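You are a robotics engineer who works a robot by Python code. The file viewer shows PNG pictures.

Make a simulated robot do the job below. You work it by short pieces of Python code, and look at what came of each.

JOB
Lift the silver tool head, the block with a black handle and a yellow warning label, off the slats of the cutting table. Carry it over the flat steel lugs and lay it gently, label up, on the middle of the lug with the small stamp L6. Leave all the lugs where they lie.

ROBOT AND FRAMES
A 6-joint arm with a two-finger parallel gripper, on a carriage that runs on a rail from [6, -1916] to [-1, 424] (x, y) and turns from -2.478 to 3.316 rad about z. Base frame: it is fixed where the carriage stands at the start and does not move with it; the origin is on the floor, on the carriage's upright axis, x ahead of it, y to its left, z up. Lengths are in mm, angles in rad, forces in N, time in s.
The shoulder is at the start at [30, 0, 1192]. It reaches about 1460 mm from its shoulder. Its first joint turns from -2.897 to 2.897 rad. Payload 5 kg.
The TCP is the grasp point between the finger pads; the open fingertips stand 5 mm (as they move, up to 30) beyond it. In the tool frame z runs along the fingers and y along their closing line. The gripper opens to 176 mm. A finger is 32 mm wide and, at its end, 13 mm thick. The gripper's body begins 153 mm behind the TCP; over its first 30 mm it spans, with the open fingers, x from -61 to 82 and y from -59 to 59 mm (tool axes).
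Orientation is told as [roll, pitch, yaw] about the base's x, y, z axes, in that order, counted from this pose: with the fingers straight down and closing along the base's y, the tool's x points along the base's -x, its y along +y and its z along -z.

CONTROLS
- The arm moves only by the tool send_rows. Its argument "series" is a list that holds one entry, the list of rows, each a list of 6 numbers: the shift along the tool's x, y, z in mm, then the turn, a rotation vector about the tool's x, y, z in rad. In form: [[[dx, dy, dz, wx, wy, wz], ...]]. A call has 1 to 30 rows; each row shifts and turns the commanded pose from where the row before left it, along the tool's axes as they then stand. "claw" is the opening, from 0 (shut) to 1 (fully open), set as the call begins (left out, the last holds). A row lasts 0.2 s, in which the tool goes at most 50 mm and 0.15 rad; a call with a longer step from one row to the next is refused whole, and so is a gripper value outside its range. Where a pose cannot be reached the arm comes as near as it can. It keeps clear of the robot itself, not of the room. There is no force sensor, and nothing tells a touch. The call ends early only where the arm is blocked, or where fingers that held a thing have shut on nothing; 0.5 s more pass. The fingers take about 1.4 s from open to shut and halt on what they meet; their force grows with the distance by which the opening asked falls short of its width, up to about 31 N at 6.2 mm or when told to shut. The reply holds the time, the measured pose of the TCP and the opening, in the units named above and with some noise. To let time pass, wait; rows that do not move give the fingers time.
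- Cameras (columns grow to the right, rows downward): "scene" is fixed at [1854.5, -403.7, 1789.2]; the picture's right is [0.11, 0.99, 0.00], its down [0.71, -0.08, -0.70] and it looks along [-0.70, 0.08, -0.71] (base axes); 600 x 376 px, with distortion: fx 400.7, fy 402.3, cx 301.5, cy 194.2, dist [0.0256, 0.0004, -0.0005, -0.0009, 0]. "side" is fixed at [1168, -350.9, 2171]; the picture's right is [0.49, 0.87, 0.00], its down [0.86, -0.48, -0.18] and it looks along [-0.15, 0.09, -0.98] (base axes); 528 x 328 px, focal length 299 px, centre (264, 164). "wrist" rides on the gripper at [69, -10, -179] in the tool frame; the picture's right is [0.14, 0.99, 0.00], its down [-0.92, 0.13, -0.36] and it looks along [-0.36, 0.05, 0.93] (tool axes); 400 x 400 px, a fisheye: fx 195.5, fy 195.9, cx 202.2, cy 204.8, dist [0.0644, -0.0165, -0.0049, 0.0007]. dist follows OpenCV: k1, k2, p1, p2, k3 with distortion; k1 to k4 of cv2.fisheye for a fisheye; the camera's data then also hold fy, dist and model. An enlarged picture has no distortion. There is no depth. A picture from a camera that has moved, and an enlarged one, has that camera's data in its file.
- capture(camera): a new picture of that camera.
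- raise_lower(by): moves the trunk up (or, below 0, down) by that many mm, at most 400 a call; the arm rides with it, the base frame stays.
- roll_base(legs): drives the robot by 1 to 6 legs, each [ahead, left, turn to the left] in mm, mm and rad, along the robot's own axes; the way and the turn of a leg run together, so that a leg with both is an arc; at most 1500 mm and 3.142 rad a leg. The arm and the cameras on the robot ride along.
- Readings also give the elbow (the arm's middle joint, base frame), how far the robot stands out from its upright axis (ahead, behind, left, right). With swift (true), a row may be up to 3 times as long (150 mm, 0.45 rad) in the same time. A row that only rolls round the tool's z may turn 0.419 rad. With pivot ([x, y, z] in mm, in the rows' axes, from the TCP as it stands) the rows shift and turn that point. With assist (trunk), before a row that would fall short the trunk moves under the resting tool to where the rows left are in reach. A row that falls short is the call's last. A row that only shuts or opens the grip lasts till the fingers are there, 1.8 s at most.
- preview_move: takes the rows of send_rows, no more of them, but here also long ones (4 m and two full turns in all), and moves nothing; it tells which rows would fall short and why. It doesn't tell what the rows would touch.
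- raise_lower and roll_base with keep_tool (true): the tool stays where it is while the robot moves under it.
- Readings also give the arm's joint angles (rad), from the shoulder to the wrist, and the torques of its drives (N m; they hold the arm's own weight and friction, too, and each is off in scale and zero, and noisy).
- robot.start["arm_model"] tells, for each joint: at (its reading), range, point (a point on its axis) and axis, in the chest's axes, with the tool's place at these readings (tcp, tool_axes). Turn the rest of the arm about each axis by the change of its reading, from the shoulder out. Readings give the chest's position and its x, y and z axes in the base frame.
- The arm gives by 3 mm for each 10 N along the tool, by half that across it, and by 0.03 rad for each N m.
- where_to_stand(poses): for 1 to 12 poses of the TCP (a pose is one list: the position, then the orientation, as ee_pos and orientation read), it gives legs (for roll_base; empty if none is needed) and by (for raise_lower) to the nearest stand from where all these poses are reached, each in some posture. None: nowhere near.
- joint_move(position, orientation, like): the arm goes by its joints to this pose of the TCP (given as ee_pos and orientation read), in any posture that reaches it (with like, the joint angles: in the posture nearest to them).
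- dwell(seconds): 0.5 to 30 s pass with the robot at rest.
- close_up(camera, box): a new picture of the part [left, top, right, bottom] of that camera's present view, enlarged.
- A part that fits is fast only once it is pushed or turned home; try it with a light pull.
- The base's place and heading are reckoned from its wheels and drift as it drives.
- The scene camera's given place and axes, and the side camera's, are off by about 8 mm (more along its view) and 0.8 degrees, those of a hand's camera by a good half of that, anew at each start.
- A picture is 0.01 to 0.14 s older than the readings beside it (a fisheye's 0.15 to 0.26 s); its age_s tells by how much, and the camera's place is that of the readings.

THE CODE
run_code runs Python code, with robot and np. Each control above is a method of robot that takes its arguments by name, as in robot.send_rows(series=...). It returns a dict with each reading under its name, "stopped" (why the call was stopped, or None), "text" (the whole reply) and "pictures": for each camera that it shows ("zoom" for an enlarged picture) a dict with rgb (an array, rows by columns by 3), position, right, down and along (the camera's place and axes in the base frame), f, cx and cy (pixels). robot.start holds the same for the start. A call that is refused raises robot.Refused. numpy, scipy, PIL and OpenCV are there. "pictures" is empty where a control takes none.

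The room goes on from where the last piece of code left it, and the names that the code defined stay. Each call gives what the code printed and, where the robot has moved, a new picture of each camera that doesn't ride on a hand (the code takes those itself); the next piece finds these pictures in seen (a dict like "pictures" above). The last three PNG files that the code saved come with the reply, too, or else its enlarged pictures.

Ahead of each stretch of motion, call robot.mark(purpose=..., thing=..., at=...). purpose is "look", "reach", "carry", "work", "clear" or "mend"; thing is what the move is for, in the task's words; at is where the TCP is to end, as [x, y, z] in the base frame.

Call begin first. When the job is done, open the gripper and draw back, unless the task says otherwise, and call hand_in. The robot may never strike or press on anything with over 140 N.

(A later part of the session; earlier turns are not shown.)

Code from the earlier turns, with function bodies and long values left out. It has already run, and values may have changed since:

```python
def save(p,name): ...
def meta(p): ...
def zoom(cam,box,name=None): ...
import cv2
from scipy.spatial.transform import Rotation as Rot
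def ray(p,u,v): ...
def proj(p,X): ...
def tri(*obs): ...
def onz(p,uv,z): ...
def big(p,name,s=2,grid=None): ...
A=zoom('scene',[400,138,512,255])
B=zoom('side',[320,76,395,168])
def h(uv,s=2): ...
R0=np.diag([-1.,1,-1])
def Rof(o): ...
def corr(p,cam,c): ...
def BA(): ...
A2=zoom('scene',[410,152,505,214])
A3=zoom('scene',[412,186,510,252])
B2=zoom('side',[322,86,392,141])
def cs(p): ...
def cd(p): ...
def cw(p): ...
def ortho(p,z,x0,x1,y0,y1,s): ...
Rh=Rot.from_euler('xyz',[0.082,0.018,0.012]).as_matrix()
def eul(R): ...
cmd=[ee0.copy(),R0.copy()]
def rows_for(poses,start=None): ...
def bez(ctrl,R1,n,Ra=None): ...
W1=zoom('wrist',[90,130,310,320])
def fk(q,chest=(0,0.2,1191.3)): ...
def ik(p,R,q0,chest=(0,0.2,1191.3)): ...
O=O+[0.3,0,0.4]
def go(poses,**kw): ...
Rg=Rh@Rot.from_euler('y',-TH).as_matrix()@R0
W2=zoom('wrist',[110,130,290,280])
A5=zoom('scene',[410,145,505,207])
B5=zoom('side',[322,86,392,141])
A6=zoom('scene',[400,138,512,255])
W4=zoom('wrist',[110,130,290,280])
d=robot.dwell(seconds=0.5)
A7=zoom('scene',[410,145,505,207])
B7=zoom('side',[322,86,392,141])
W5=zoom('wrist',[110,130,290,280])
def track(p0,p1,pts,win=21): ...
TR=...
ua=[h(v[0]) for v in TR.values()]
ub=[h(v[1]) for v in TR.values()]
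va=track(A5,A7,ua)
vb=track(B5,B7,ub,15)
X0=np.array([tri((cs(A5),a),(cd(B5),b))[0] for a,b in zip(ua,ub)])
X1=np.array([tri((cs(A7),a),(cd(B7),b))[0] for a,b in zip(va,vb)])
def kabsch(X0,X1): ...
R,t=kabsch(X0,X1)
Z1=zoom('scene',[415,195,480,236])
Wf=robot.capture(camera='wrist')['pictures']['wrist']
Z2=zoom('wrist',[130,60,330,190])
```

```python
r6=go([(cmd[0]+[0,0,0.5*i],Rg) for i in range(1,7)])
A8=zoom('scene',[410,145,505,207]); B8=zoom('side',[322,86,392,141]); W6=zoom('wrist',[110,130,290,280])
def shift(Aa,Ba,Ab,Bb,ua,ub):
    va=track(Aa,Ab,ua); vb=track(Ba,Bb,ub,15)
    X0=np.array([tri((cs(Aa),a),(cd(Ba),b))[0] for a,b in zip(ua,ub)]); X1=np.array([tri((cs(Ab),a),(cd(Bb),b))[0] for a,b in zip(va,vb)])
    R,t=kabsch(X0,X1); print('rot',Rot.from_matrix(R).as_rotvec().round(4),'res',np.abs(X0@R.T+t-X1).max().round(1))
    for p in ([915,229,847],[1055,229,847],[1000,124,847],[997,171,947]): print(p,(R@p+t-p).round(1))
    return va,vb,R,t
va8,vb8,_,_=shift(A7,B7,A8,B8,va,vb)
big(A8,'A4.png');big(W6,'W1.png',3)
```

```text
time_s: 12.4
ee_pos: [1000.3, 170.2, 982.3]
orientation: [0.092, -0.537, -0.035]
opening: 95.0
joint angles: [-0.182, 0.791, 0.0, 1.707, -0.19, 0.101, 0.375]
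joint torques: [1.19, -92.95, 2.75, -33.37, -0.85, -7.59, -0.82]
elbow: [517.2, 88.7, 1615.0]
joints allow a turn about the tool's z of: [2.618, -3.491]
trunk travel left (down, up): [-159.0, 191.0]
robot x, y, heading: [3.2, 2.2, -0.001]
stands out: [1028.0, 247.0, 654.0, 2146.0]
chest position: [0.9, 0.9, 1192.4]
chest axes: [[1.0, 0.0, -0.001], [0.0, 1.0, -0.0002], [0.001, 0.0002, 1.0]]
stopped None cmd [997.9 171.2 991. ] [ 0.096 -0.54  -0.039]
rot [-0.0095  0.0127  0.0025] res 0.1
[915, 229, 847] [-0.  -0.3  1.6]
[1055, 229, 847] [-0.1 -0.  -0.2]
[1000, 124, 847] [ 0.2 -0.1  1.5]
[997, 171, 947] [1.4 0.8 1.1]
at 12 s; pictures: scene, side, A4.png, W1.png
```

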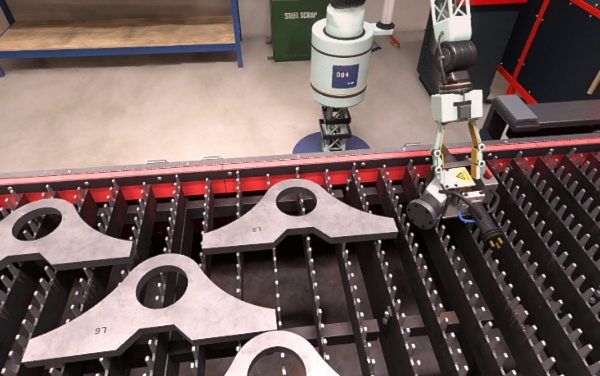

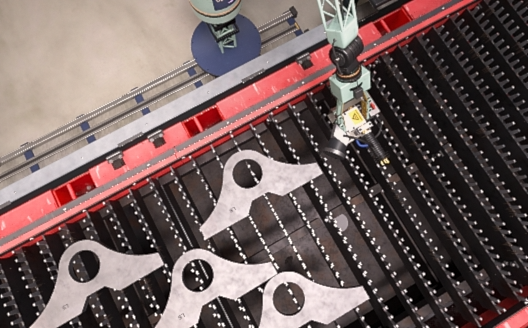

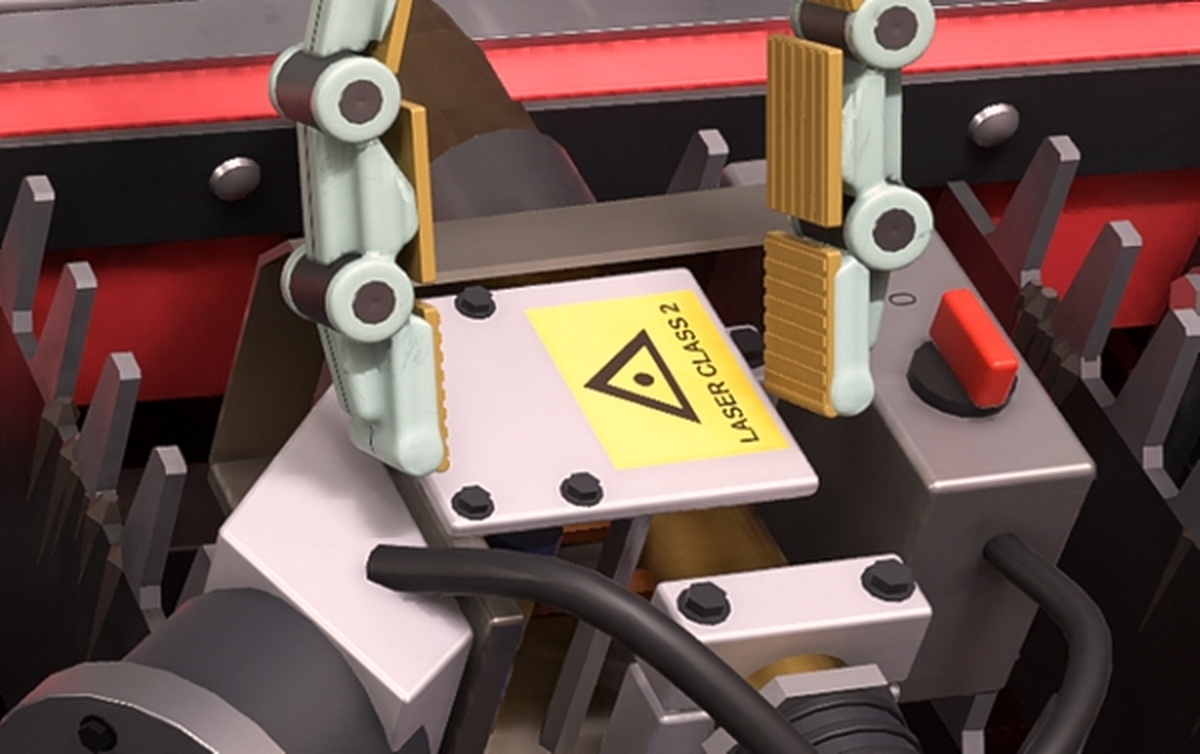

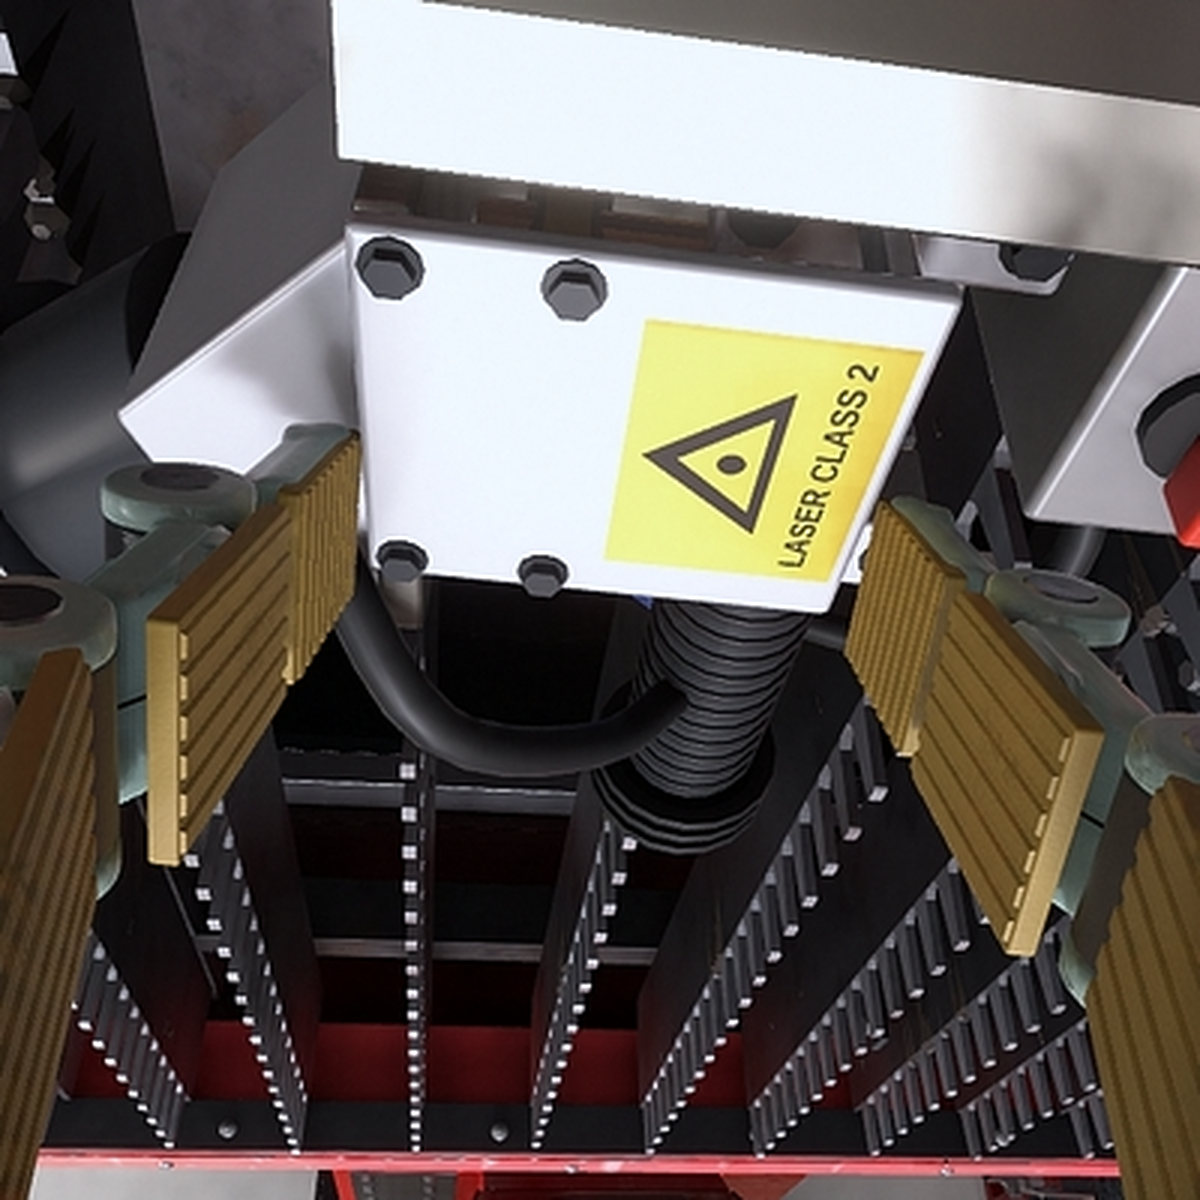

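```python
def hf(X): return (Rh.T@(np.array(X)-O)).round(1)
def onplane_h(p,uv,axis,val):
    o,d=ray(p,*uv); o=Rh.T@(o-O); d=Rh.T@d; return (o+d*(val-o[axis])/d[axis]).round(1)
def t3(a=None,b=None,w1=None,w2=None,a3=None,bb=None,aa=None):
    ob=[]
    if a: ob.append((cs(A2),h(a)))
    if a3: ob.append((cs(A3),h(a3)))
    if aa: ob.append((cs(A),h(aa)))
    if b: ob.append((cd(B2),h(b)))
    if bb: ob.append((cd(B),h(bb)))
    if w1: ob.append((cw(W1),h(w1,3)))
    if w2: ob.append((cw(W2),h(w2,3)))
    X,e=tri(*ob); return hf(X),e
print('lipL',t3(a=(307,205),b=(262,343),w1=(478,191),w2=(343,197)))
print('bendL',t3(a=(277,159),b=(229,294),w1=(480,104),w2=(336,33)))
print('pl_fl',t3(a=(323,228),b=(280,371),w1=(482,226),w2=(352,264)))
print('w1',t3(a=(326,297),b=(286,408),w1=(480,228),w2=(350,272)))
print('w2',t3(a=(206,451),b=(240,587),w1=(334,325),w2=(124,441)))
print('cl_br',t3(a=(921,518),b=(708,463),w1=(806,443)))
print('cl_fr',t3(a=(887,462),b=(680,419),w1=(817,406)))
for uv in [(323,240),(313,283),(304,320)]: print('wall front edge',onplane_h(cs(A2),h(uv),1,-48))
for uv in [(921,520),(910,555),(900,588)]: print('clamp edge',onplane_h(cs(A2),h(uv),0,63))
print('nut top r',t3(a=(864,573),b=(676,520)),'nut',t3(a=(890,597),b=(697,523)))
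print('blk',t3(a=(653,628),b=(513,592)),t3(a=(625,576),b=(486,545)))
print('cable2 start',t3(a=(993,455),b=(738,350)))
# cables by curve matching
def curve(pa,la,pb,lb):
    lb=np.array(lb,float); t=np.linspace(0,len(lb)-1,200); lb=np.c_[np.interp(t,range(len(lb)),lb[:,0]),np.interp(t,range(len(lb)),lb[:,1])]
    out=[]
    for a in la:
        c=[tri((pa,h(a)),(pb,h(b))) for b in lb]; c=[x for x in c if -90<hf(x[0])[2]<30]; x=min(c,key=lambda x:x[1][0]); out.append(hf(x[0])); print(a,hf(x[0]),x[1])
    return out
cab2=curve(cs(A),[(822,333),(848,355),(866,385),(857,425),(830,455),(803,473)],cd(B),[(652,283),(678,303),(692,335),(690,375),(678,410),(655,432)])
Zs=zoom('side',[352,108,392,140]); big(Zs,'Z1.png'); Za=zoom('scene',[455,180,505,212]); big(Za,'Z2.png')
```

```text
lipL (array([-52.2, -47.6,  -1.5]), [0.7, 0.8, 0.9, 1.9])
bendL (array([-74.2, -47.4,  -4.9]), [0.7, 1.0, 0.8, 2.1])
pl_fl (array([-41.1, -47.1,  -0.9]), [0.4, 0.9, 1.1, 1.7])
w1 (array([-29.4, -49.3, -13.4]), [1.2, 1.0, 0.7, 2.8])
w2 (array([ 18.5, -97.3, -13.2]), [0.8, 0.7, 0.6, 1.8])
cl_br (array([ 63.1,  74.2, -26.6]), [0.8, 0.3, 1.0])
cl_fr (array([ 43.4,  73.8, -27.5]), [0.5, 0.9, 0.8])
wall front edge [-37.8 -48.   -1.6]
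wall front edge [-37.9 -48.  -17.2]
wall front edge [-38.2 -48.  -31.1]
clamp edge [ 63.   73.8 -27.9]
clamp edge [ 63.   74.3 -40.9]
clamp edge [ 63.   74.9 -53.4]
nut top r (array([ 74.6,  54.8, -31.3]), [0.0, 0.0]) nut (array([ 78.9,  61.9, -37. ]), [0.8, 0.8])
blk (array([ 68.1,   1.7, -48.6]), [5.1, 5.1]) (array([ 48. ,   3.2, -50.9]), [5.0, 5.0])
cable2 start (array([ 31.3, 111.8, -44. ]), [0.6, 0.6])
(822, 333) [ 33.2 112.  -43.3] [0.2, 0.2]
(848, 355) [ 48.1 118.2 -44.8] [0.0, 0.0]
(866, 385) [ 73.  113.7 -39. ] [0.0, 0.0]
(857, 425) [ 93.4 100.9 -42.5] [0.0, 0.0]
(830, 455) [108.8  80.7 -42.2] [0.0, 0.0]
(803, 473) [112.2  68.  -48.4] [0.1, 0.1]
at 12 s; pictures: Z1.png, Z2.png
```

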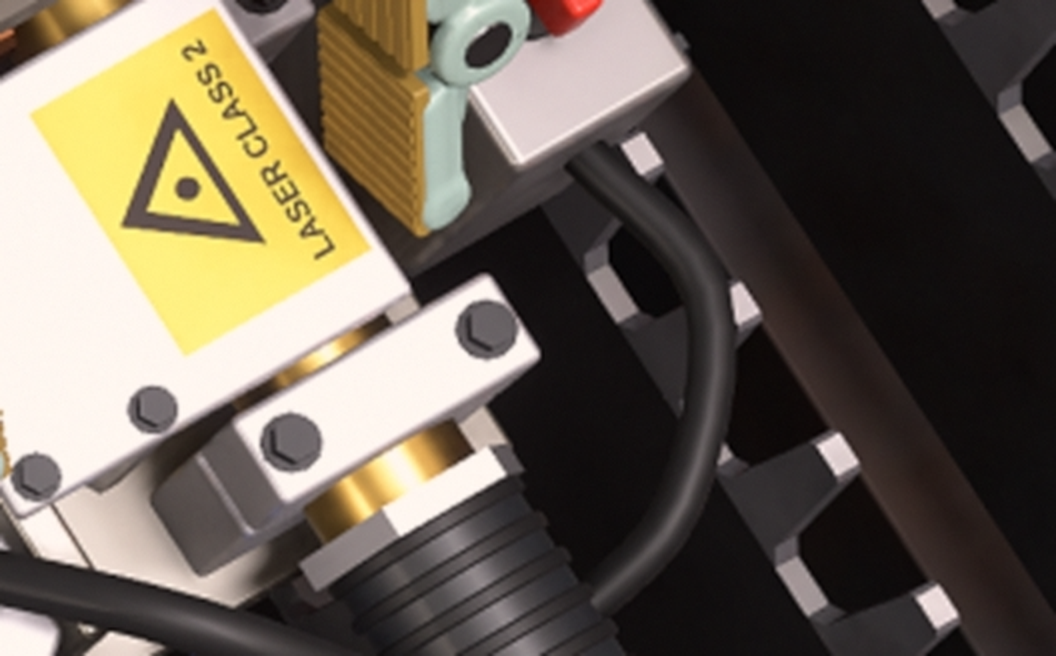

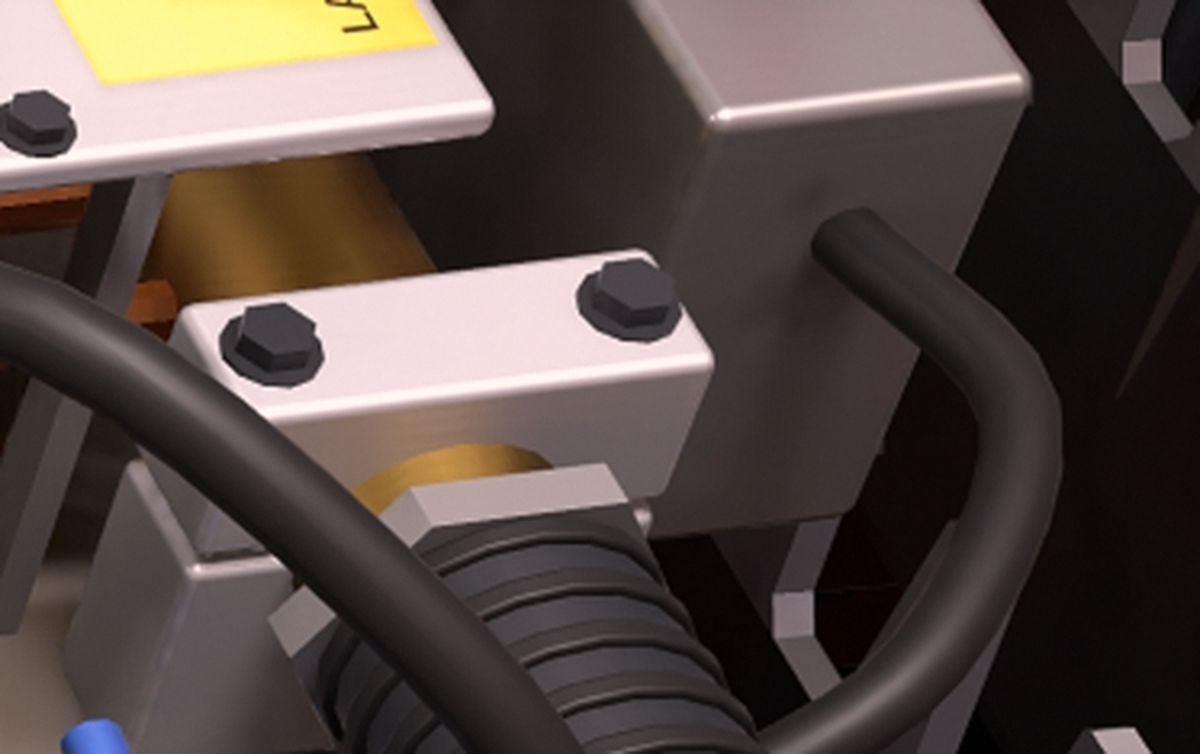

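```python
PSI=np.radians(35); TH=0.45
Rz35=Rot.from_euler('z',-PSI).as_matrix()
Rrel=Rz35@Rot.from_euler('y',-TH).as_matrix()@R0; prel=Rz35@np.array([16.4,17.4,-24.0])
Rh1=Rot.from_euler('z',0.01).as_matrix()@Rh; O1=O+[2,-0.5,0]
Rg2=Rh1@Rrel; pg2=O1+Rh1@prel; pre2=pg2-55*Rg2[:,2]
print(pg2,pre2,eul(Rg2))
pl=cmd[0]+[1,0,-11]
q=np.array(r6['joint angles'])
path2=bez([pl,(pl+pre2)/2+[-5,0,20],pre2],Rg2,12,Ra=Rg)
for p,R in path2: q,c=ik(p,R,q); print(q.round(2))
pv=robot.preview_move(series=[rows_for(bez([cmd[0],pl],Rg,4)+path2)])['text']; print(pv)
assert pv.startswith('every')
robot.mark(purpose='mend',thing='silver tool head',at=[float(v) for v in pg2])
r7=go(bez([cmd[0],pl],Rg,4))
r8=go([(pl,Rg)]*2+path2,claw=1.0)
A9=zoom('scene',[410,145,505,207]); B9=zoom('side',[322,86,392,141]); W7=zoom('wrist',[90,130,320,290])
big(A9,'A4.png');big(B9,'B4.png');big(W7,'W1.png',3)
```

```text
[1017.60708564  178.5251341   925.98499357] [998.71514635 187.7309281  976.81164   ] [ 0.06134405 -0.38748489 -0.61456561]
[-0.18  0.79  0.    1.71 -0.25  0.1   0.45]
[-0.19  0.79  0.    1.7  -0.36  0.12  0.59]
[-0.2   0.79  0.    1.69 -0.45  0.16  0.73]
[-0.21  0.79  0.    1.67 -0.51  0.2   0.86]
[-0.23  0.79  0.    1.65 -0.54  0.26  0.96]
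[-0.24  0.8   0.    1.62 -0.55  0.32  1.04]
[-0.25  0.81  0.    1.59 -0.55  0.38  1.11]
[-0.26  0.83  0.    1.56 -0.54  0.43  1.17]
[-0.27  0.84  0.    1.53 -0.53  0.48  1.22]
[-0.27  0.85  0.    1.51 -0.52  0.52  1.25]
[-0.28  0.86  0.    1.49 -0.51  0.54  1.27]
[-0.28  0.86  0.    1.49 -0.51  0.55  1.28]
every row is in reach
time_s: 13.5
ee_pos: [998.4, 169.5, 980.0]
orientation: [0.102, -0.541, -0.04]
opening: 95.0
joint angles: [-0.178, 0.792, 0.0, 1.714, -0.15, 0.087, 0.335]
joint torques: [-5.23, -73.75, 2.75, -25.39, -1.36, -5.07, -0.35]
elbow: [519.6, 86.8, 1616.4]
joints allow a turn about the tool's z of: [2.618, -3.491]
trunk travel left (down, up): [-159.0, 191.0]
robot x, y, heading: [3.2, 2.1, -0.001]
stands out: [1027.0, 247.0, 655.0, 2146.0]
chest position: [0.8, -0.7, 1192.0]
chest axes: [[1.0, -0.0004, 0.0], [0.0004, 1.0, 0.0002], [0.0, -0.0002, 1.0]]
stopped None cmd [998.9 171.2 980. ] [ 0.096 -0.54  -0.039]
time_s: 17.6
ee_pos: [996.1, 186.2, 976.0]
orientation: [0.068, -0.387, -0.617]
opening: 175.5
joint angles: [-0.276, 0.855, 0.0, 1.501, -0.511, 0.541, 1.292]
joint torques: [1.02, -71.89, 2.85, -20.26, -1.25, -0.84, -0.85]
elbow: [529.8, 141.8, 1583.7]
joints allow a turn about the tool's z of: [1.745, -4.189]
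trunk travel left (down, up): [-159.0, 191.0]
robot x, y, heading: [3.2, 2.2, -0.001]
stands out: [1066.0, 247.0, 654.0, 2146.0]
chest position: [1.0, -0.4, 1191.9]
chest axes: [[1.0, 0.0, -0.0001], [0.0, 1.0, 0.0], [0.0001, 0.0, 1.0]]
stopped None cmd [998.7 187.7 976.8] [ 0.061 -0.387 -0.615]
at 18 s; pictures: scene, side, A4.png, B4.png, W1.png
```

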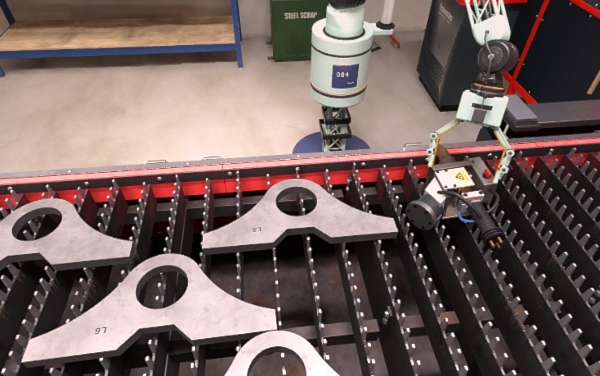

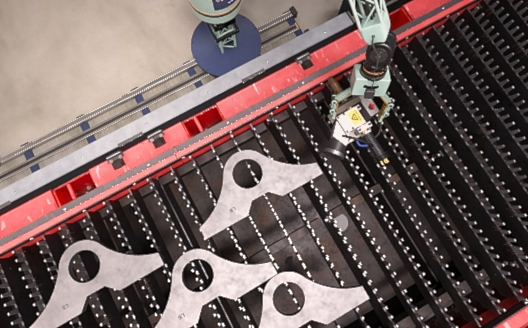

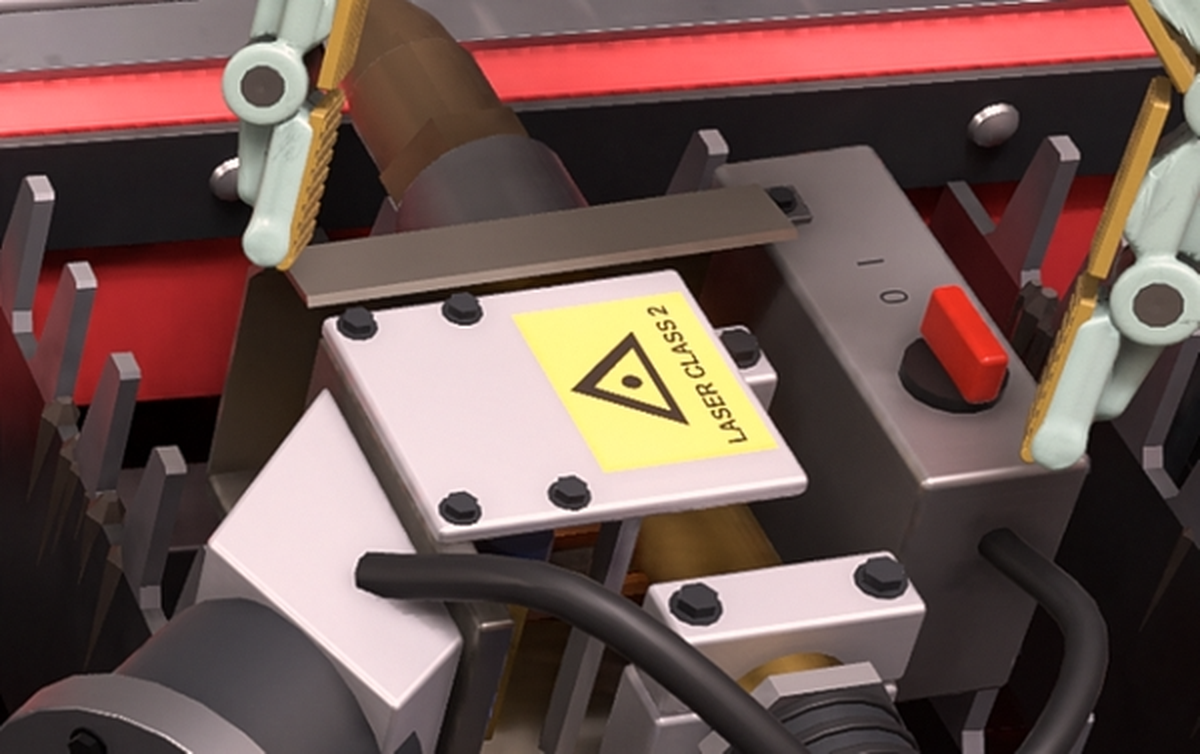

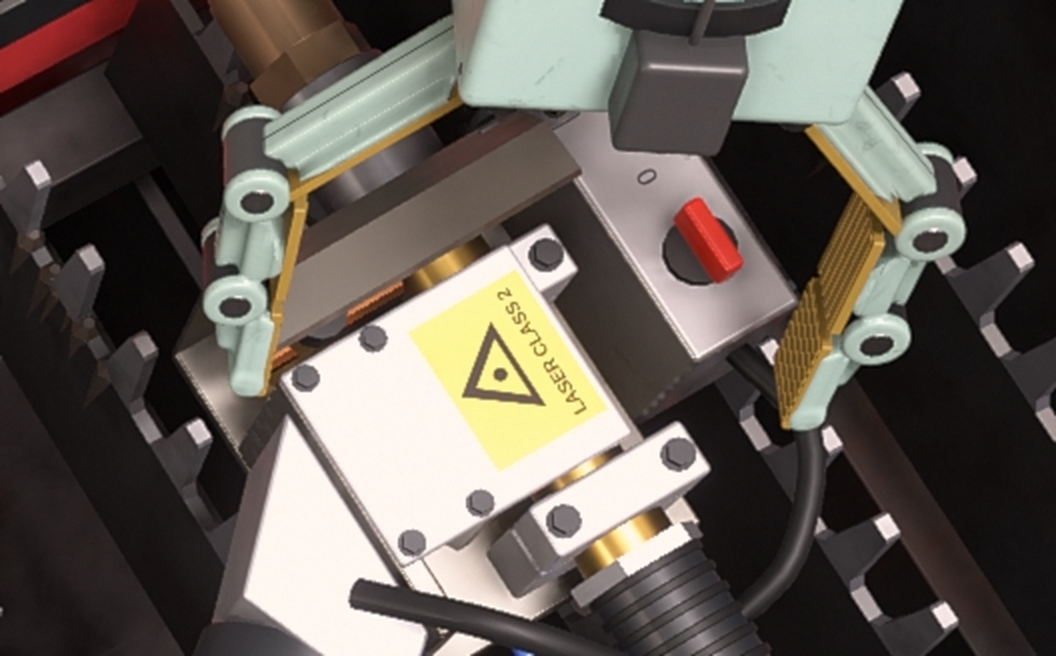

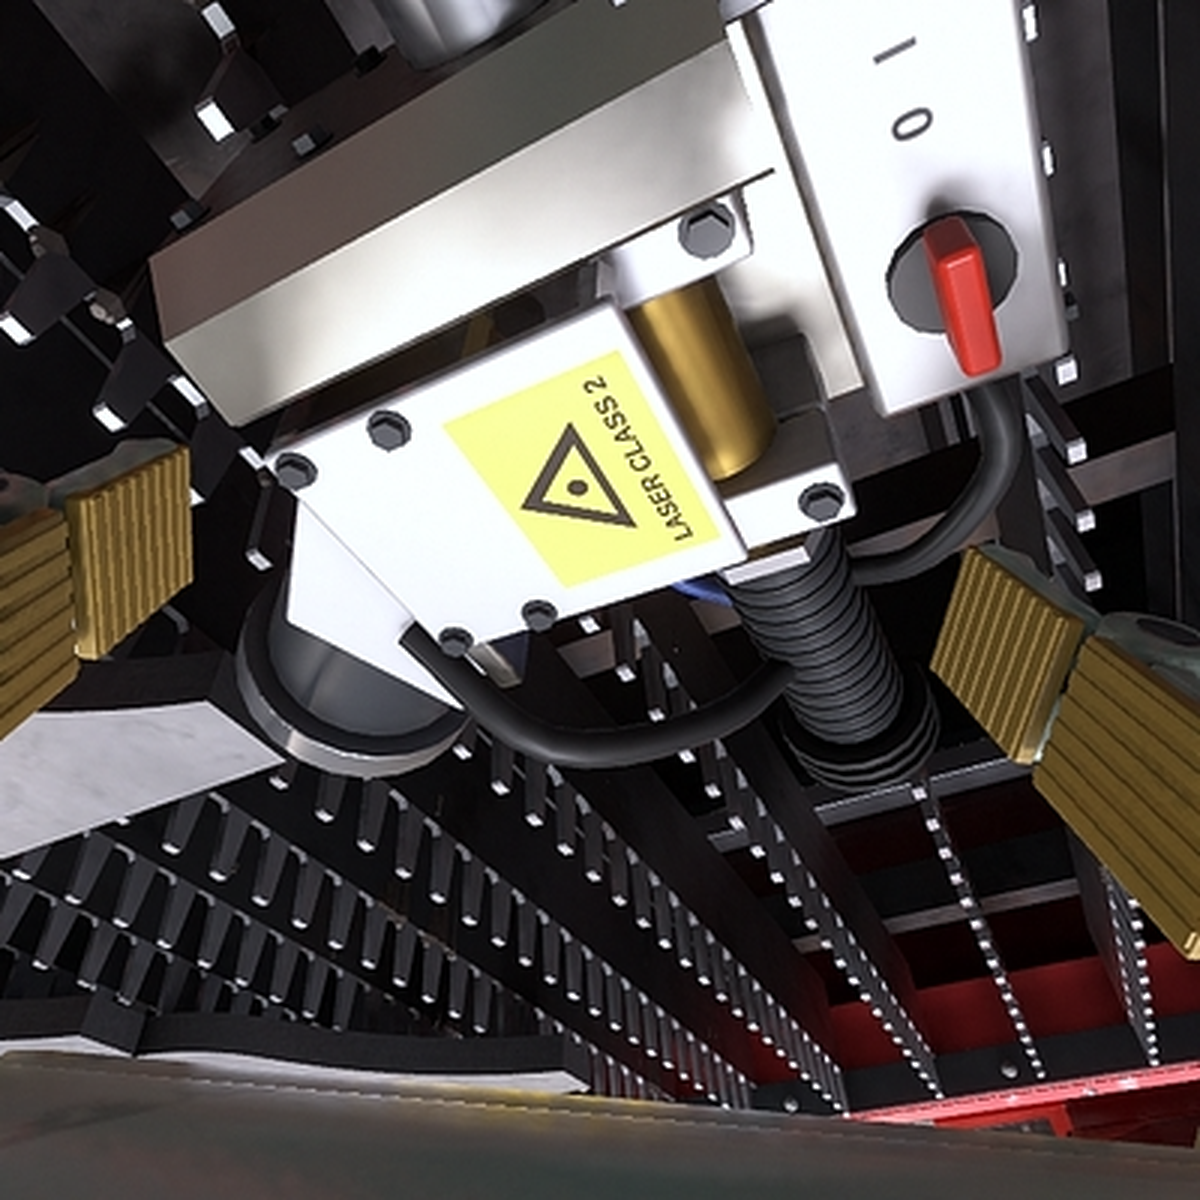

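```python
va9,vb9,Rm,tm=shift(A5,B5,A9,B9,ua,ub)
Rh1=Rm@Rh; O1=Rm@O+tm
def sd(X): return (Rz35.T@Rh1.T@(np.array(X)-O1)).round(1)
e8=np.array(r8['ee_pos']); Re8=Rof(r8['orientation'])
f8,Rf8=fk(np.array(r8['joint angles']),r8['chest position']); print(f8,eul(Rf8))
M9={'tipL':((287,268),(268,393),(191,583)),'tipR':((1022,456),(783,427),(931,665)),'lip':((308,302),(264,349),(233,426)),'pl_fl':((323,320),(282,377),(264,462)),
'w2':((209,547),(245,594),(287,618)),'cl_br':((925,607),(711,467),(855,512)),'cl_fr':((888,551),(682,422),(834,463)),'dot':((631,382),(500,374),(578,488)),'pl_br':((806,482),(630,432),(748,555))}
for k,(a,b,w) in M9.items():
    X,e=tri((cs(A9),h(a)),(cd(B9),h(b))); X3,e3=tri((cs(A9),h(a)),(cd(B9),h(b)),(cw(W7),h(w,3))); print(k,sd(X),e,sd(X3),e3)
for k,(a,b) in {'jL2':((261,87),(234,306)),'jR2':((1158,305),(877,344))}.items(): print(k,sd(tri((cs(A9),h(a)),(cd(B9),h(b)))[0]))
for k,v in {'tipL':[-16,-88.5,5],'tipR':[-16,88.5,5],'tipLb':[16,-88.5,5],'tipRb':[16,88.5,5],'jL2':[-16,-106,-39],'jR2':[-16,106,-39]}.items(): print(k,'model',sd(e8+Re8@v),sd(f8+Rf8@v),'wanted',sd(O1+Rh1@(prel+Rrel@(np.array(v)-[0,0,55]))))
```

```text
rot [ 0.0966  0.0678 -0.0132] res 19.8
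[915, 229, 847] [-1.7  6.9 14.2]
[1055, 229, 847] [-2.   5.5  4.6]
[1000, 124, 847] [-3.6  6.5 -1.7]
[997, 171, 947] [ 3.8 -3.4  2.3]
[997.13400008 186.15376947 975.86244782] [ 0.06840178 -0.38754916 -0.62044637]
tipL [  3.6 -68.5  27.6] [0.8, 0.8] [  3.3 -69.1  27.7] [0.6, 1.3, 1.3]
tipR [ -0.  107.5  21.7] [0.1, 0.1] [ -1.1 107.4  19.2] [0.9, 0.8, 0.9]
lip [-18.2 -67.2  -7.7] [0.3, 0.3] [-16.9 -67.5  -5. ] [1.1, 0.9, 0.9]
pl_fl [ -7.5 -60.7  -1.1] [0.3, 0.3] [ -8.2 -61.   -2.1] [0.1, 0.8, 0.7]
w2 [ 69.9 -65.3  -7.9] [0.3, 0.3] [ 70. -66.  -7.] [0.7, 0.8, 1.3]
cl_br [  7.1  96.9 -33.3] [0.2, 0.2] [  6.6  96.5 -34.7] [0.4, 0.9, 1.1]
cl_fr [ -8.1  85.  -33.6] [0.6, 0.6] [ -9.1  84.5 -36.1] [0.6, 1.6, 1.5]
dot [-15.2  15.3  -3.9] [0.0, 0.0] [-15.7  15.   -4.9] [0.3, 0.6, 0.7]
pl_br [ 1.4 62.2 -5.5] [0.1, 0.1] [ 0.7 62.1 -6.9] [0.5, 0.6, 0.6]
jL2 [-18.8 -85.9  65.8]
jR2 [-23.8 125.9  58.3]
tipL model [  3.7 -71.4  27.4] [  4.3 -70.9  27.3] wanted [  9.1 -71.1  28. ]
tipR model [ -0.8 105.4  20.5] [  0.4 105.9  20.5] wanted [  9.1 105.9  28. ]
tipLb model [-23.4 -72.7  10.4] [-22.8 -72.1  10.3] wanted [-19.8 -71.1  14.1]
tipRb model [-27.9 104.1   3.6] [-26.8 104.7   3.6] wanted [-19.8 105.9  14.1]
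jL2 model [-19.2 -88.   65.4] [-18.7 -87.5  65.2] wanted [-10.1 -88.6  67.6]
jR2 model [-24.6 123.8  57.1] [-23.4 124.3  57.2] wanted [-10.1 123.4  67.6]
at 18 s; pictures: none, as the robot has not moved
```

```python
def shift(Aa,Ba,Ab,Bb,ua,ub):
    va=track(Aa,Ab,ua); vb=track(Ba,Bb,ub,15)
    X0=np.array([tri((cs(Aa),a),(cd(Ba),b))[0] for a,b in zip(ua,ub)]); X1=np.array([tri((cs(Ab),a),(cd(Bb),b))[0] for a,b in zip(va,vb)])
    keep=np.ones(len(X0),bool)
    while True:
        R,t=kabsch(X0[keep],X1[keep]); e=np.linalg.norm(X0@R.T+t-X1,axis=1)*keep
        if e.max()<0.8 or keep.sum()<=4: break
        keep[e.argmax()]=False
    print('rot',Rot.from_matrix(R).as_rotvec().round(4),'res',e.max().round(1),keep.sum())
    for p in ([915,229,847],[1055,229,847],[1000,124,847],[997,171,947]): print(p,(R@p+t-p).round(1))
    return va,vb,R,t
va9,vb9,Rm,tm=shift(A5,B5,A9,B9,ua,ub)
Rh1=Rm@Rh; O1=Rm@O+tm
for k,(a,b,w) in M9.items():
    X,e=tri((cs(A9),h(a)),(cd(B9),h(b))); X3,e3=tri((cs(A9),h(a)),(cd(B9),h(b)),(cw(W7),h(w,3))); print(k,sd(X),e,sd(X3),e3)
for k,(a,b) in {'jL2':((261,87),(234,306)),'jR2':((1158,305),(877,344))}.items(): print(k,sd(tri((cs(A9),h(a)),(cd(B9),h(b)))[0]))
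for k,v in {'tipL':[-16,-88.5,5],'tipR':[-16,88.5,5],'tipLb':[16,-88.5,5],'tipRb':[16,88.5,5],'jL2':[-16,-106,-39],'jR2':[-16,106,-39]}.items(): print(k,'model',sd(e8+Re8@v),sd(f8+Rf8@v),'wanted',sd(O1+Rh1@(prel+Rrel@(np.array(v)-[0,0,55]))))
```

```text
rot [-0.0003 -0.0003  0.0121] res 0.2 8
[915, 229, 847] [ 1.8 -1.3 -0.1]
[1055, 229, 847] [ 1.7  0.4 -0. ]
[1000, 124, 847] [ 3.  -0.2  0. ]
[997, 171, 947] [ 2.4 -0.3 -0. ]
tipL [  7.5 -71.4  27.1] [0.8, 0.8] [  7.1 -72.   27.2] [0.6, 1.3, 1.3]
tipR [  8.7 104.7  29. ] [0.1, 0.1] [  7.4 104.7  26.7] [0.9, 0.8, 0.9]
lip [-18.  -68.   -5.6] [0.3, 0.3] [-16.4 -68.5  -3. ] [1.1, 0.9, 0.9]
pl_fl [ -6.5 -62.    0.1] [0.3, 0.3] [ -7.2 -62.3  -0.8] [0.1, 0.8, 0.7]
w2 [ 69.6 -68.4 -15.3] [0.3, 0.3] [ 69.8 -69.1 -14.5] [0.7, 0.8, 1.3]
cl_br [  9.5  96.5 -26.8] [0.2, 0.2] [  8.8  96.1 -28.2] [0.4, 0.9, 1.1]
cl_fr [ -6.1  85.  -26. ] [0.6, 0.6] [ -7.3  84.6 -28.3] [0.6, 1.6, 1.5]
dot [-12.   14.2   1.4] [0.0, 0.0] [-12.6  13.9   0.4] [0.3, 0.6, 0.7]
pl_br [ 5.7 60.6 -0.1] [0.1, 0.1] [ 4.9 60.6 -1.3] [0.5, 0.6, 0.6]
jL2 [-11.2 -90.   66.7]
jR2 [-10.4 122.1  68.8]
tipL model [  7.4 -74.3  26.7] [  8.  -73.8  26.6] wanted [  9.1 -71.1  28. ]
tipR model [  7.7 102.7  27.8] [  8.9 103.2  27.8] wanted [  9.1 105.9  28. ]
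tipLb model [-21.4 -74.2  12.8] [-20.8 -73.6  12.6] wanted [-19.8 -71.1  14.1]
tipRb model [-21.1 102.8  13.9] [-19.9 103.4  13.9] wanted [-19.8 105.9  14.1]
jL2 model [-11.7 -92.   66.2] [-11.2 -91.5  66. ] wanted [-10.1 -88.6  67.6]
jR2 model [-11.4 120.   67.6] [-10.2 120.5  67.5] wanted [-10.1 123.4  67.6]
at 18 s; pictures: none, as the robot has not moved
```

```python
p9=cmd[0]+55*Rg2[:,2]+Rh1@Rz35@np.array([1.3,1.7,0])
robot.mark(purpose='reach',thing='silver tool head',at=[float(v) for v in O1+Rh1@prel])
r9=go(bez([cmd[0],p9],Rg2,8))
A10=zoom('scene',[410,150,510,215]); B10=zoom('side',[322,86,396,143]); W8=zoom('wrist',[90,130,320,290])
big(A10,'A4.png');big(B10,'B4.png');big(W8,'W1.png',3)
e9=np.array(r9['ee_pos']); Re9=Rof(r9['orientation'])
for k,v in {'tipL':[-16,-88.5,5],'tipR':[-16,88.5,5],'tipLb':[16,-88.5,5],'tipRb':[16,88.5,5]}.items(): print(k,sd(e9+Re9@v))
```

```text
time_s: 19.7
ee_pos: [1020.3, 179.5, 925.6]
orientation: [0.069, -0.389, -0.617]
opening: 175.5
joint angles: [-0.262, 0.932, 0.0, 1.45, -0.529, 0.513, 1.297]
joint torques: [1.27, -73.99, 2.51, -20.02, -1.37, -1.07, -0.88]
elbow: [558.0, 142.2, 1544.4]
joints allow a turn about the tool's z of: [1.571, -4.189]
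trunk travel left (down, up): [-159.0, 191.0]
robot x, y, heading: [3.2, 2.2, -0.001]
stands out: [1089.0, 247.0, 654.0, 2146.0]
chest position: [0.7, -0.4, 1191.9]
chest axes: [[1.0, 0.0, 0.0001], [0.0, 1.0, 0.0], [-0.0001, 0.0, 1.0]]
stopped None cmd [1019.6  179.2  926. ] [ 0.061 -0.387 -0.615]
tipL [ 34.4 -69.3 -22.5]
tipR [ 34.6 107.7 -21.3]
tipLb [  5.6 -69.1 -36.5]
tipRb [  5.8 107.9 -35.2]
at 20 s; pictures: scene, side, A4.png, B4.png, W1.png
```

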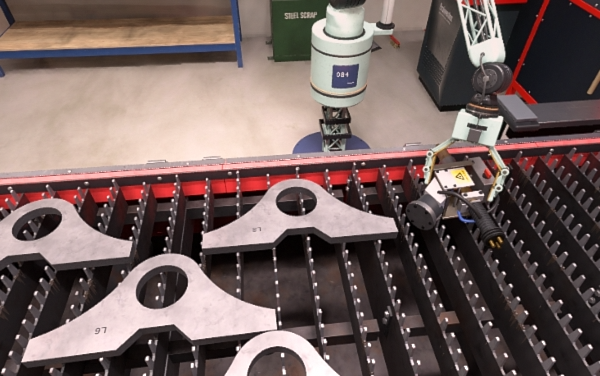

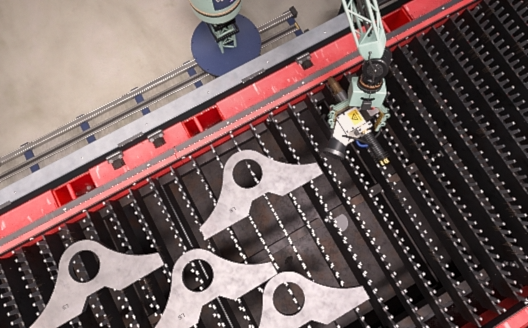

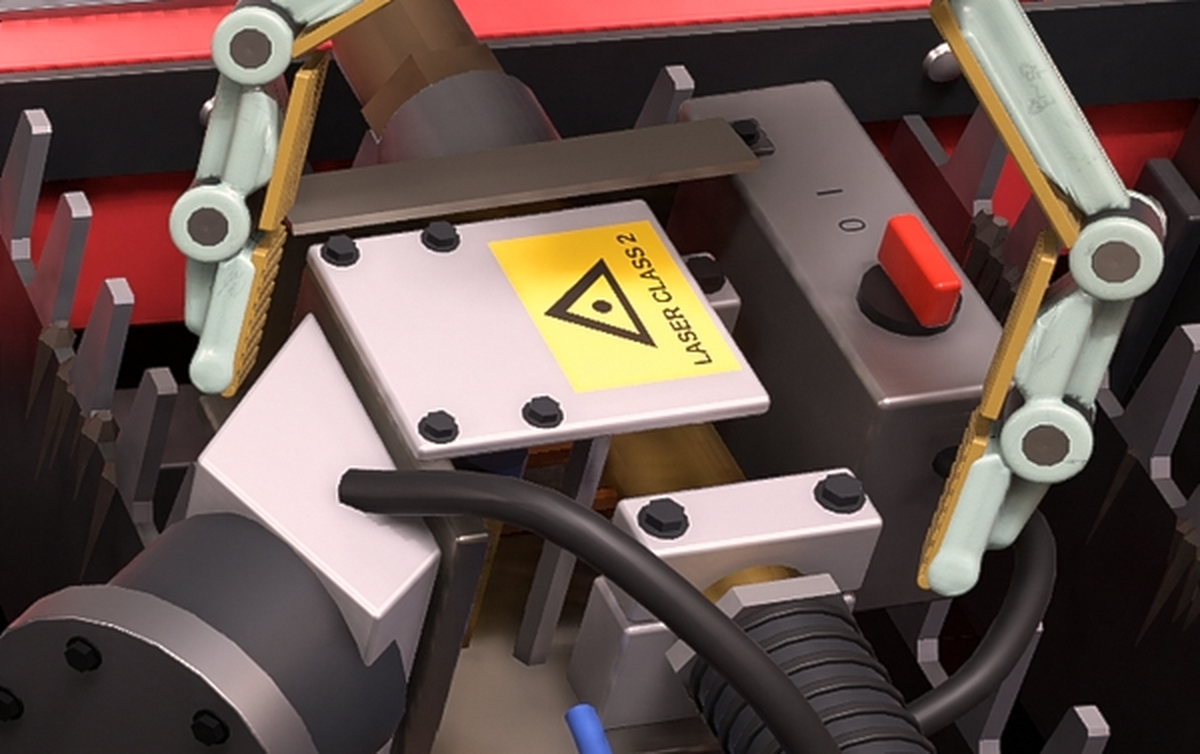

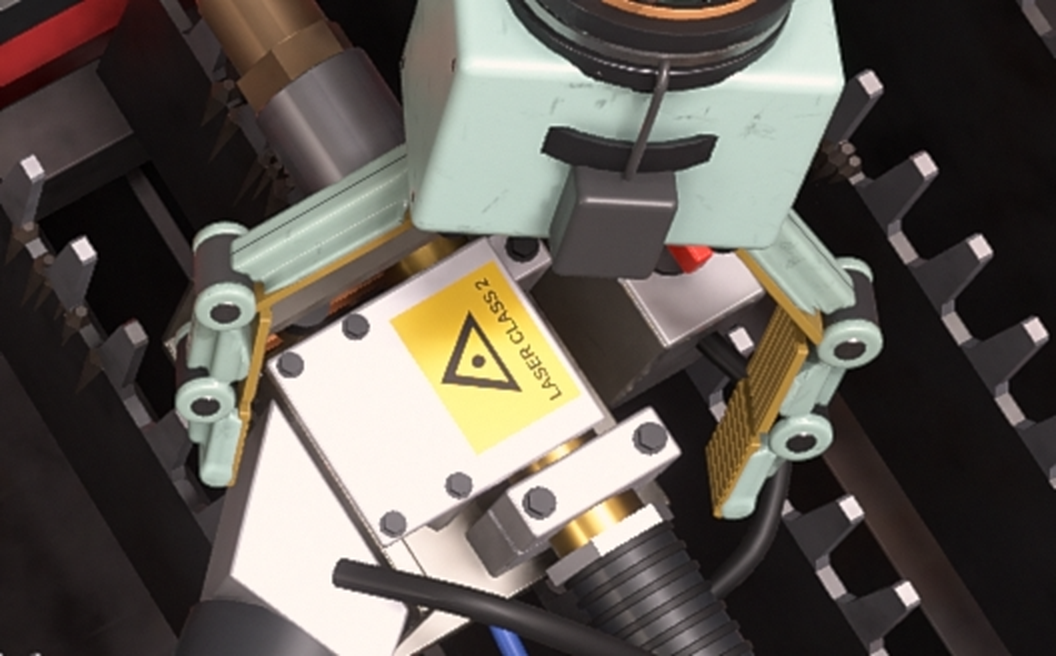

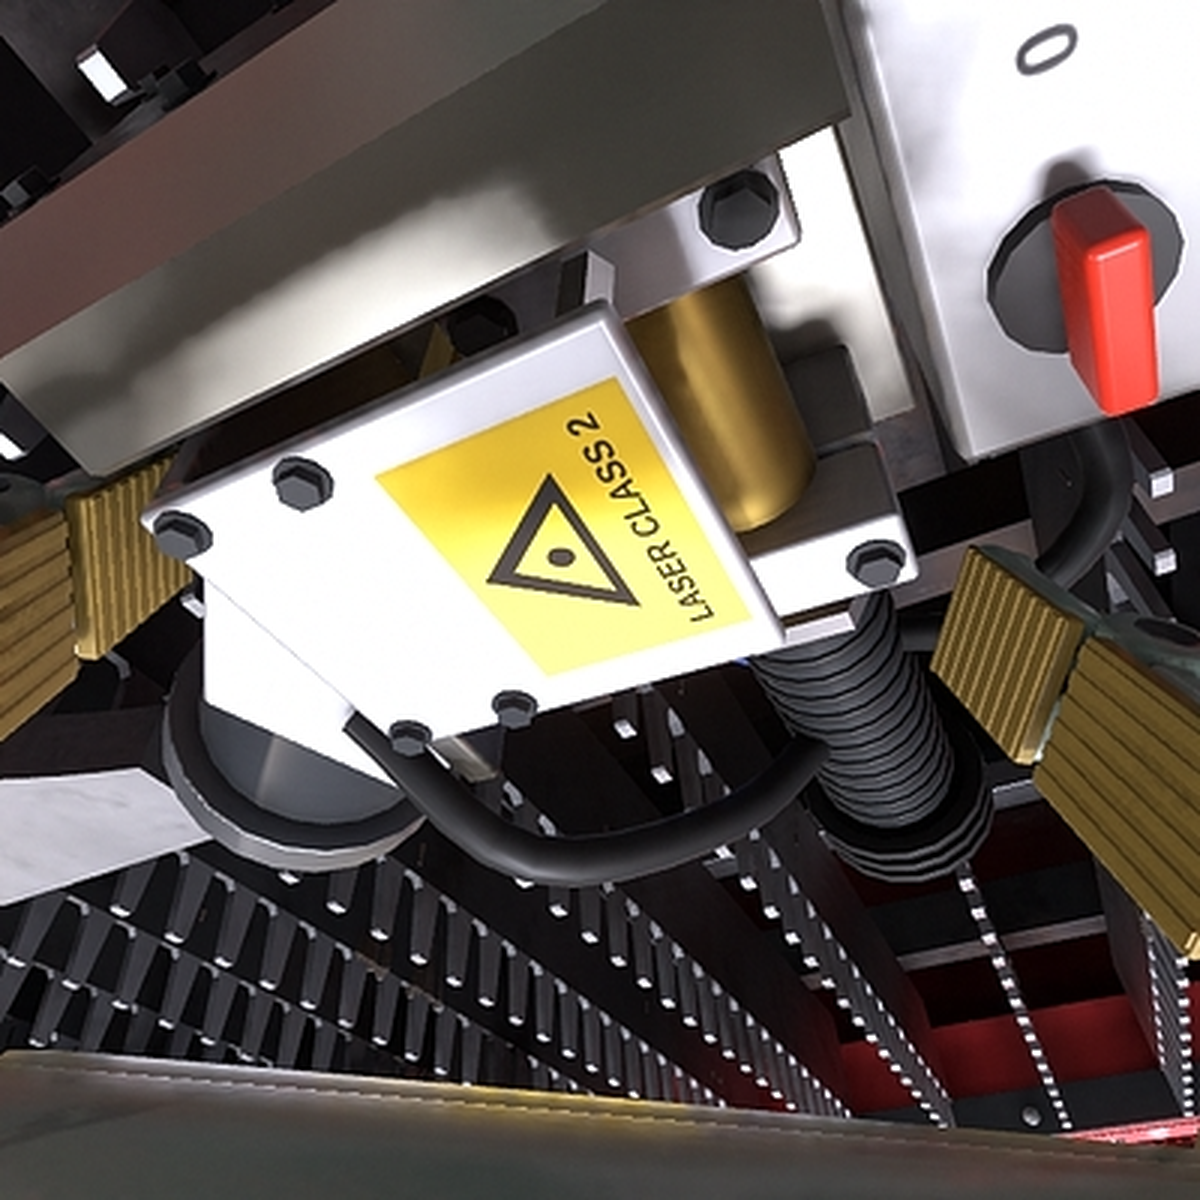

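```python
M10={'tipL':((230,394),(236,485),(191,583)),'tipR':((919,584),(715,515),(931,665)),'lip':((290,231),None,(92,473)),'pl_fl':((307,247),(268,364),(141,518)),
'cl_br':((882,521),(681,450),(917,574)),'dot':((602,306),(478,361),(561,557)),'tipRb':(None,(707,452),(971,548)),'jL2':((206,227),(205,405),None),'jR2':((1043,445),(802,436),None),'jL1':((249,48),(226,312),None),'jR1':((1112,262),(849,349),None)}
for k,(a,b,w) in M10.items():
    ob=[(p,h(u,s)) for p,u,s in ((cs(A10),a,2),(cd(B10),b,2),(cw(W8),w,3)) if u]
    X,e=tri(*ob); print(k,sd(X),e, sd(tri(*ob[:2])[0]))
```

```text
tipL [ 34.  -69.  -21.5] [0.4, 1.6, 1.7] [ 35.  -68.2 -20.9]
tipR [ 33.9 108.5 -22.5] [0.4, 0.4, 0.3] [ 34.5 108.4 -21.3]
lip [-16.  -70.   -3.6] [1.5, 1.5] [-16.  -70.   -3.6]
pl_fl [ -7.6 -62.6  -1. ] [0.1, 1.5, 1.6] [ -6.3 -62.    0.4]
cl_br [  8.8  96.2 -28.1] [0.4, 0.6, 0.8] [  9.2  96.4 -27.2]
dot [-12.6  13.8   0.6] [0.6, 0.7, 1.1] [-11.9  14.2   1.6]
tipRb [  6.6 109.3 -36.9] [0.3, 0.3] [  6.6 109.3 -36.9]
jL2 [ 15.3 -86.4  17.5] [0.2, 0.2] [ 15.3 -86.4  17.5]
jR2 [ 13.4 125.8  17.4] [0.6, 0.6] [ 13.4 125.8  17.4]
jL1 [ -6.  -87.7  63.5] [0.3, 0.3] [ -6.  -87.7  63.5]
jR1 [ -5.7 126.1  64.4] [0.3, 0.3] [ -5.7 126.1  64.4]
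at 20 s; pictures: none, as the robot has not moved
```

```python
p10=cmd[0]+Rh1@Rz35@np.array([-0.8,-2.0,0])
r10=go([(p10,Rg2)]*6,claw=0.0)
A11=zoom('scene',[410,150,510,215]); B11=zoom('side',[322,86,396,143]); W9=zoom('wrist',[90,130,320,290])
big(A11,'A4.png');big(B11,'B4.png');big(W9,'W1.png',3)
```

```text
time_s: 20.9
ee_pos: [1017.2, 177.4, 926.0]
orientation: [0.065, -0.387, -0.623]
opening: 160.1
joint angles: [-0.26, 0.929, 0.0, 1.457, -0.536, 0.511, 1.309]
joint torques: [0.65, -73.98, 1.84, -22.69, -1.83, -0.07, -1.01]
elbow: [557.6, 141.0, 1543.4]
joints allow a turn about the tool's z of: [1.571, -4.189]
trunk travel left (down, up): [-159.0, 191.0]
robot x, y, heading: [3.2, 2.2, -0.001]
stands out: [1085.0, 247.0, 654.0, 2146.0]
chest position: [0.6, -0.4, 1191.9]
chest axes: [[1.0, 0.0, 0.0002], [0.0, 1.0, 0.0], [-0.0002, 0.0, 1.0]]
stopped None cmd [1017.9  178.   925.9] [ 0.061 -0.387 -0.615]
at 21 s; pictures: scene, side, A4.png, B4.png, W1.png
```

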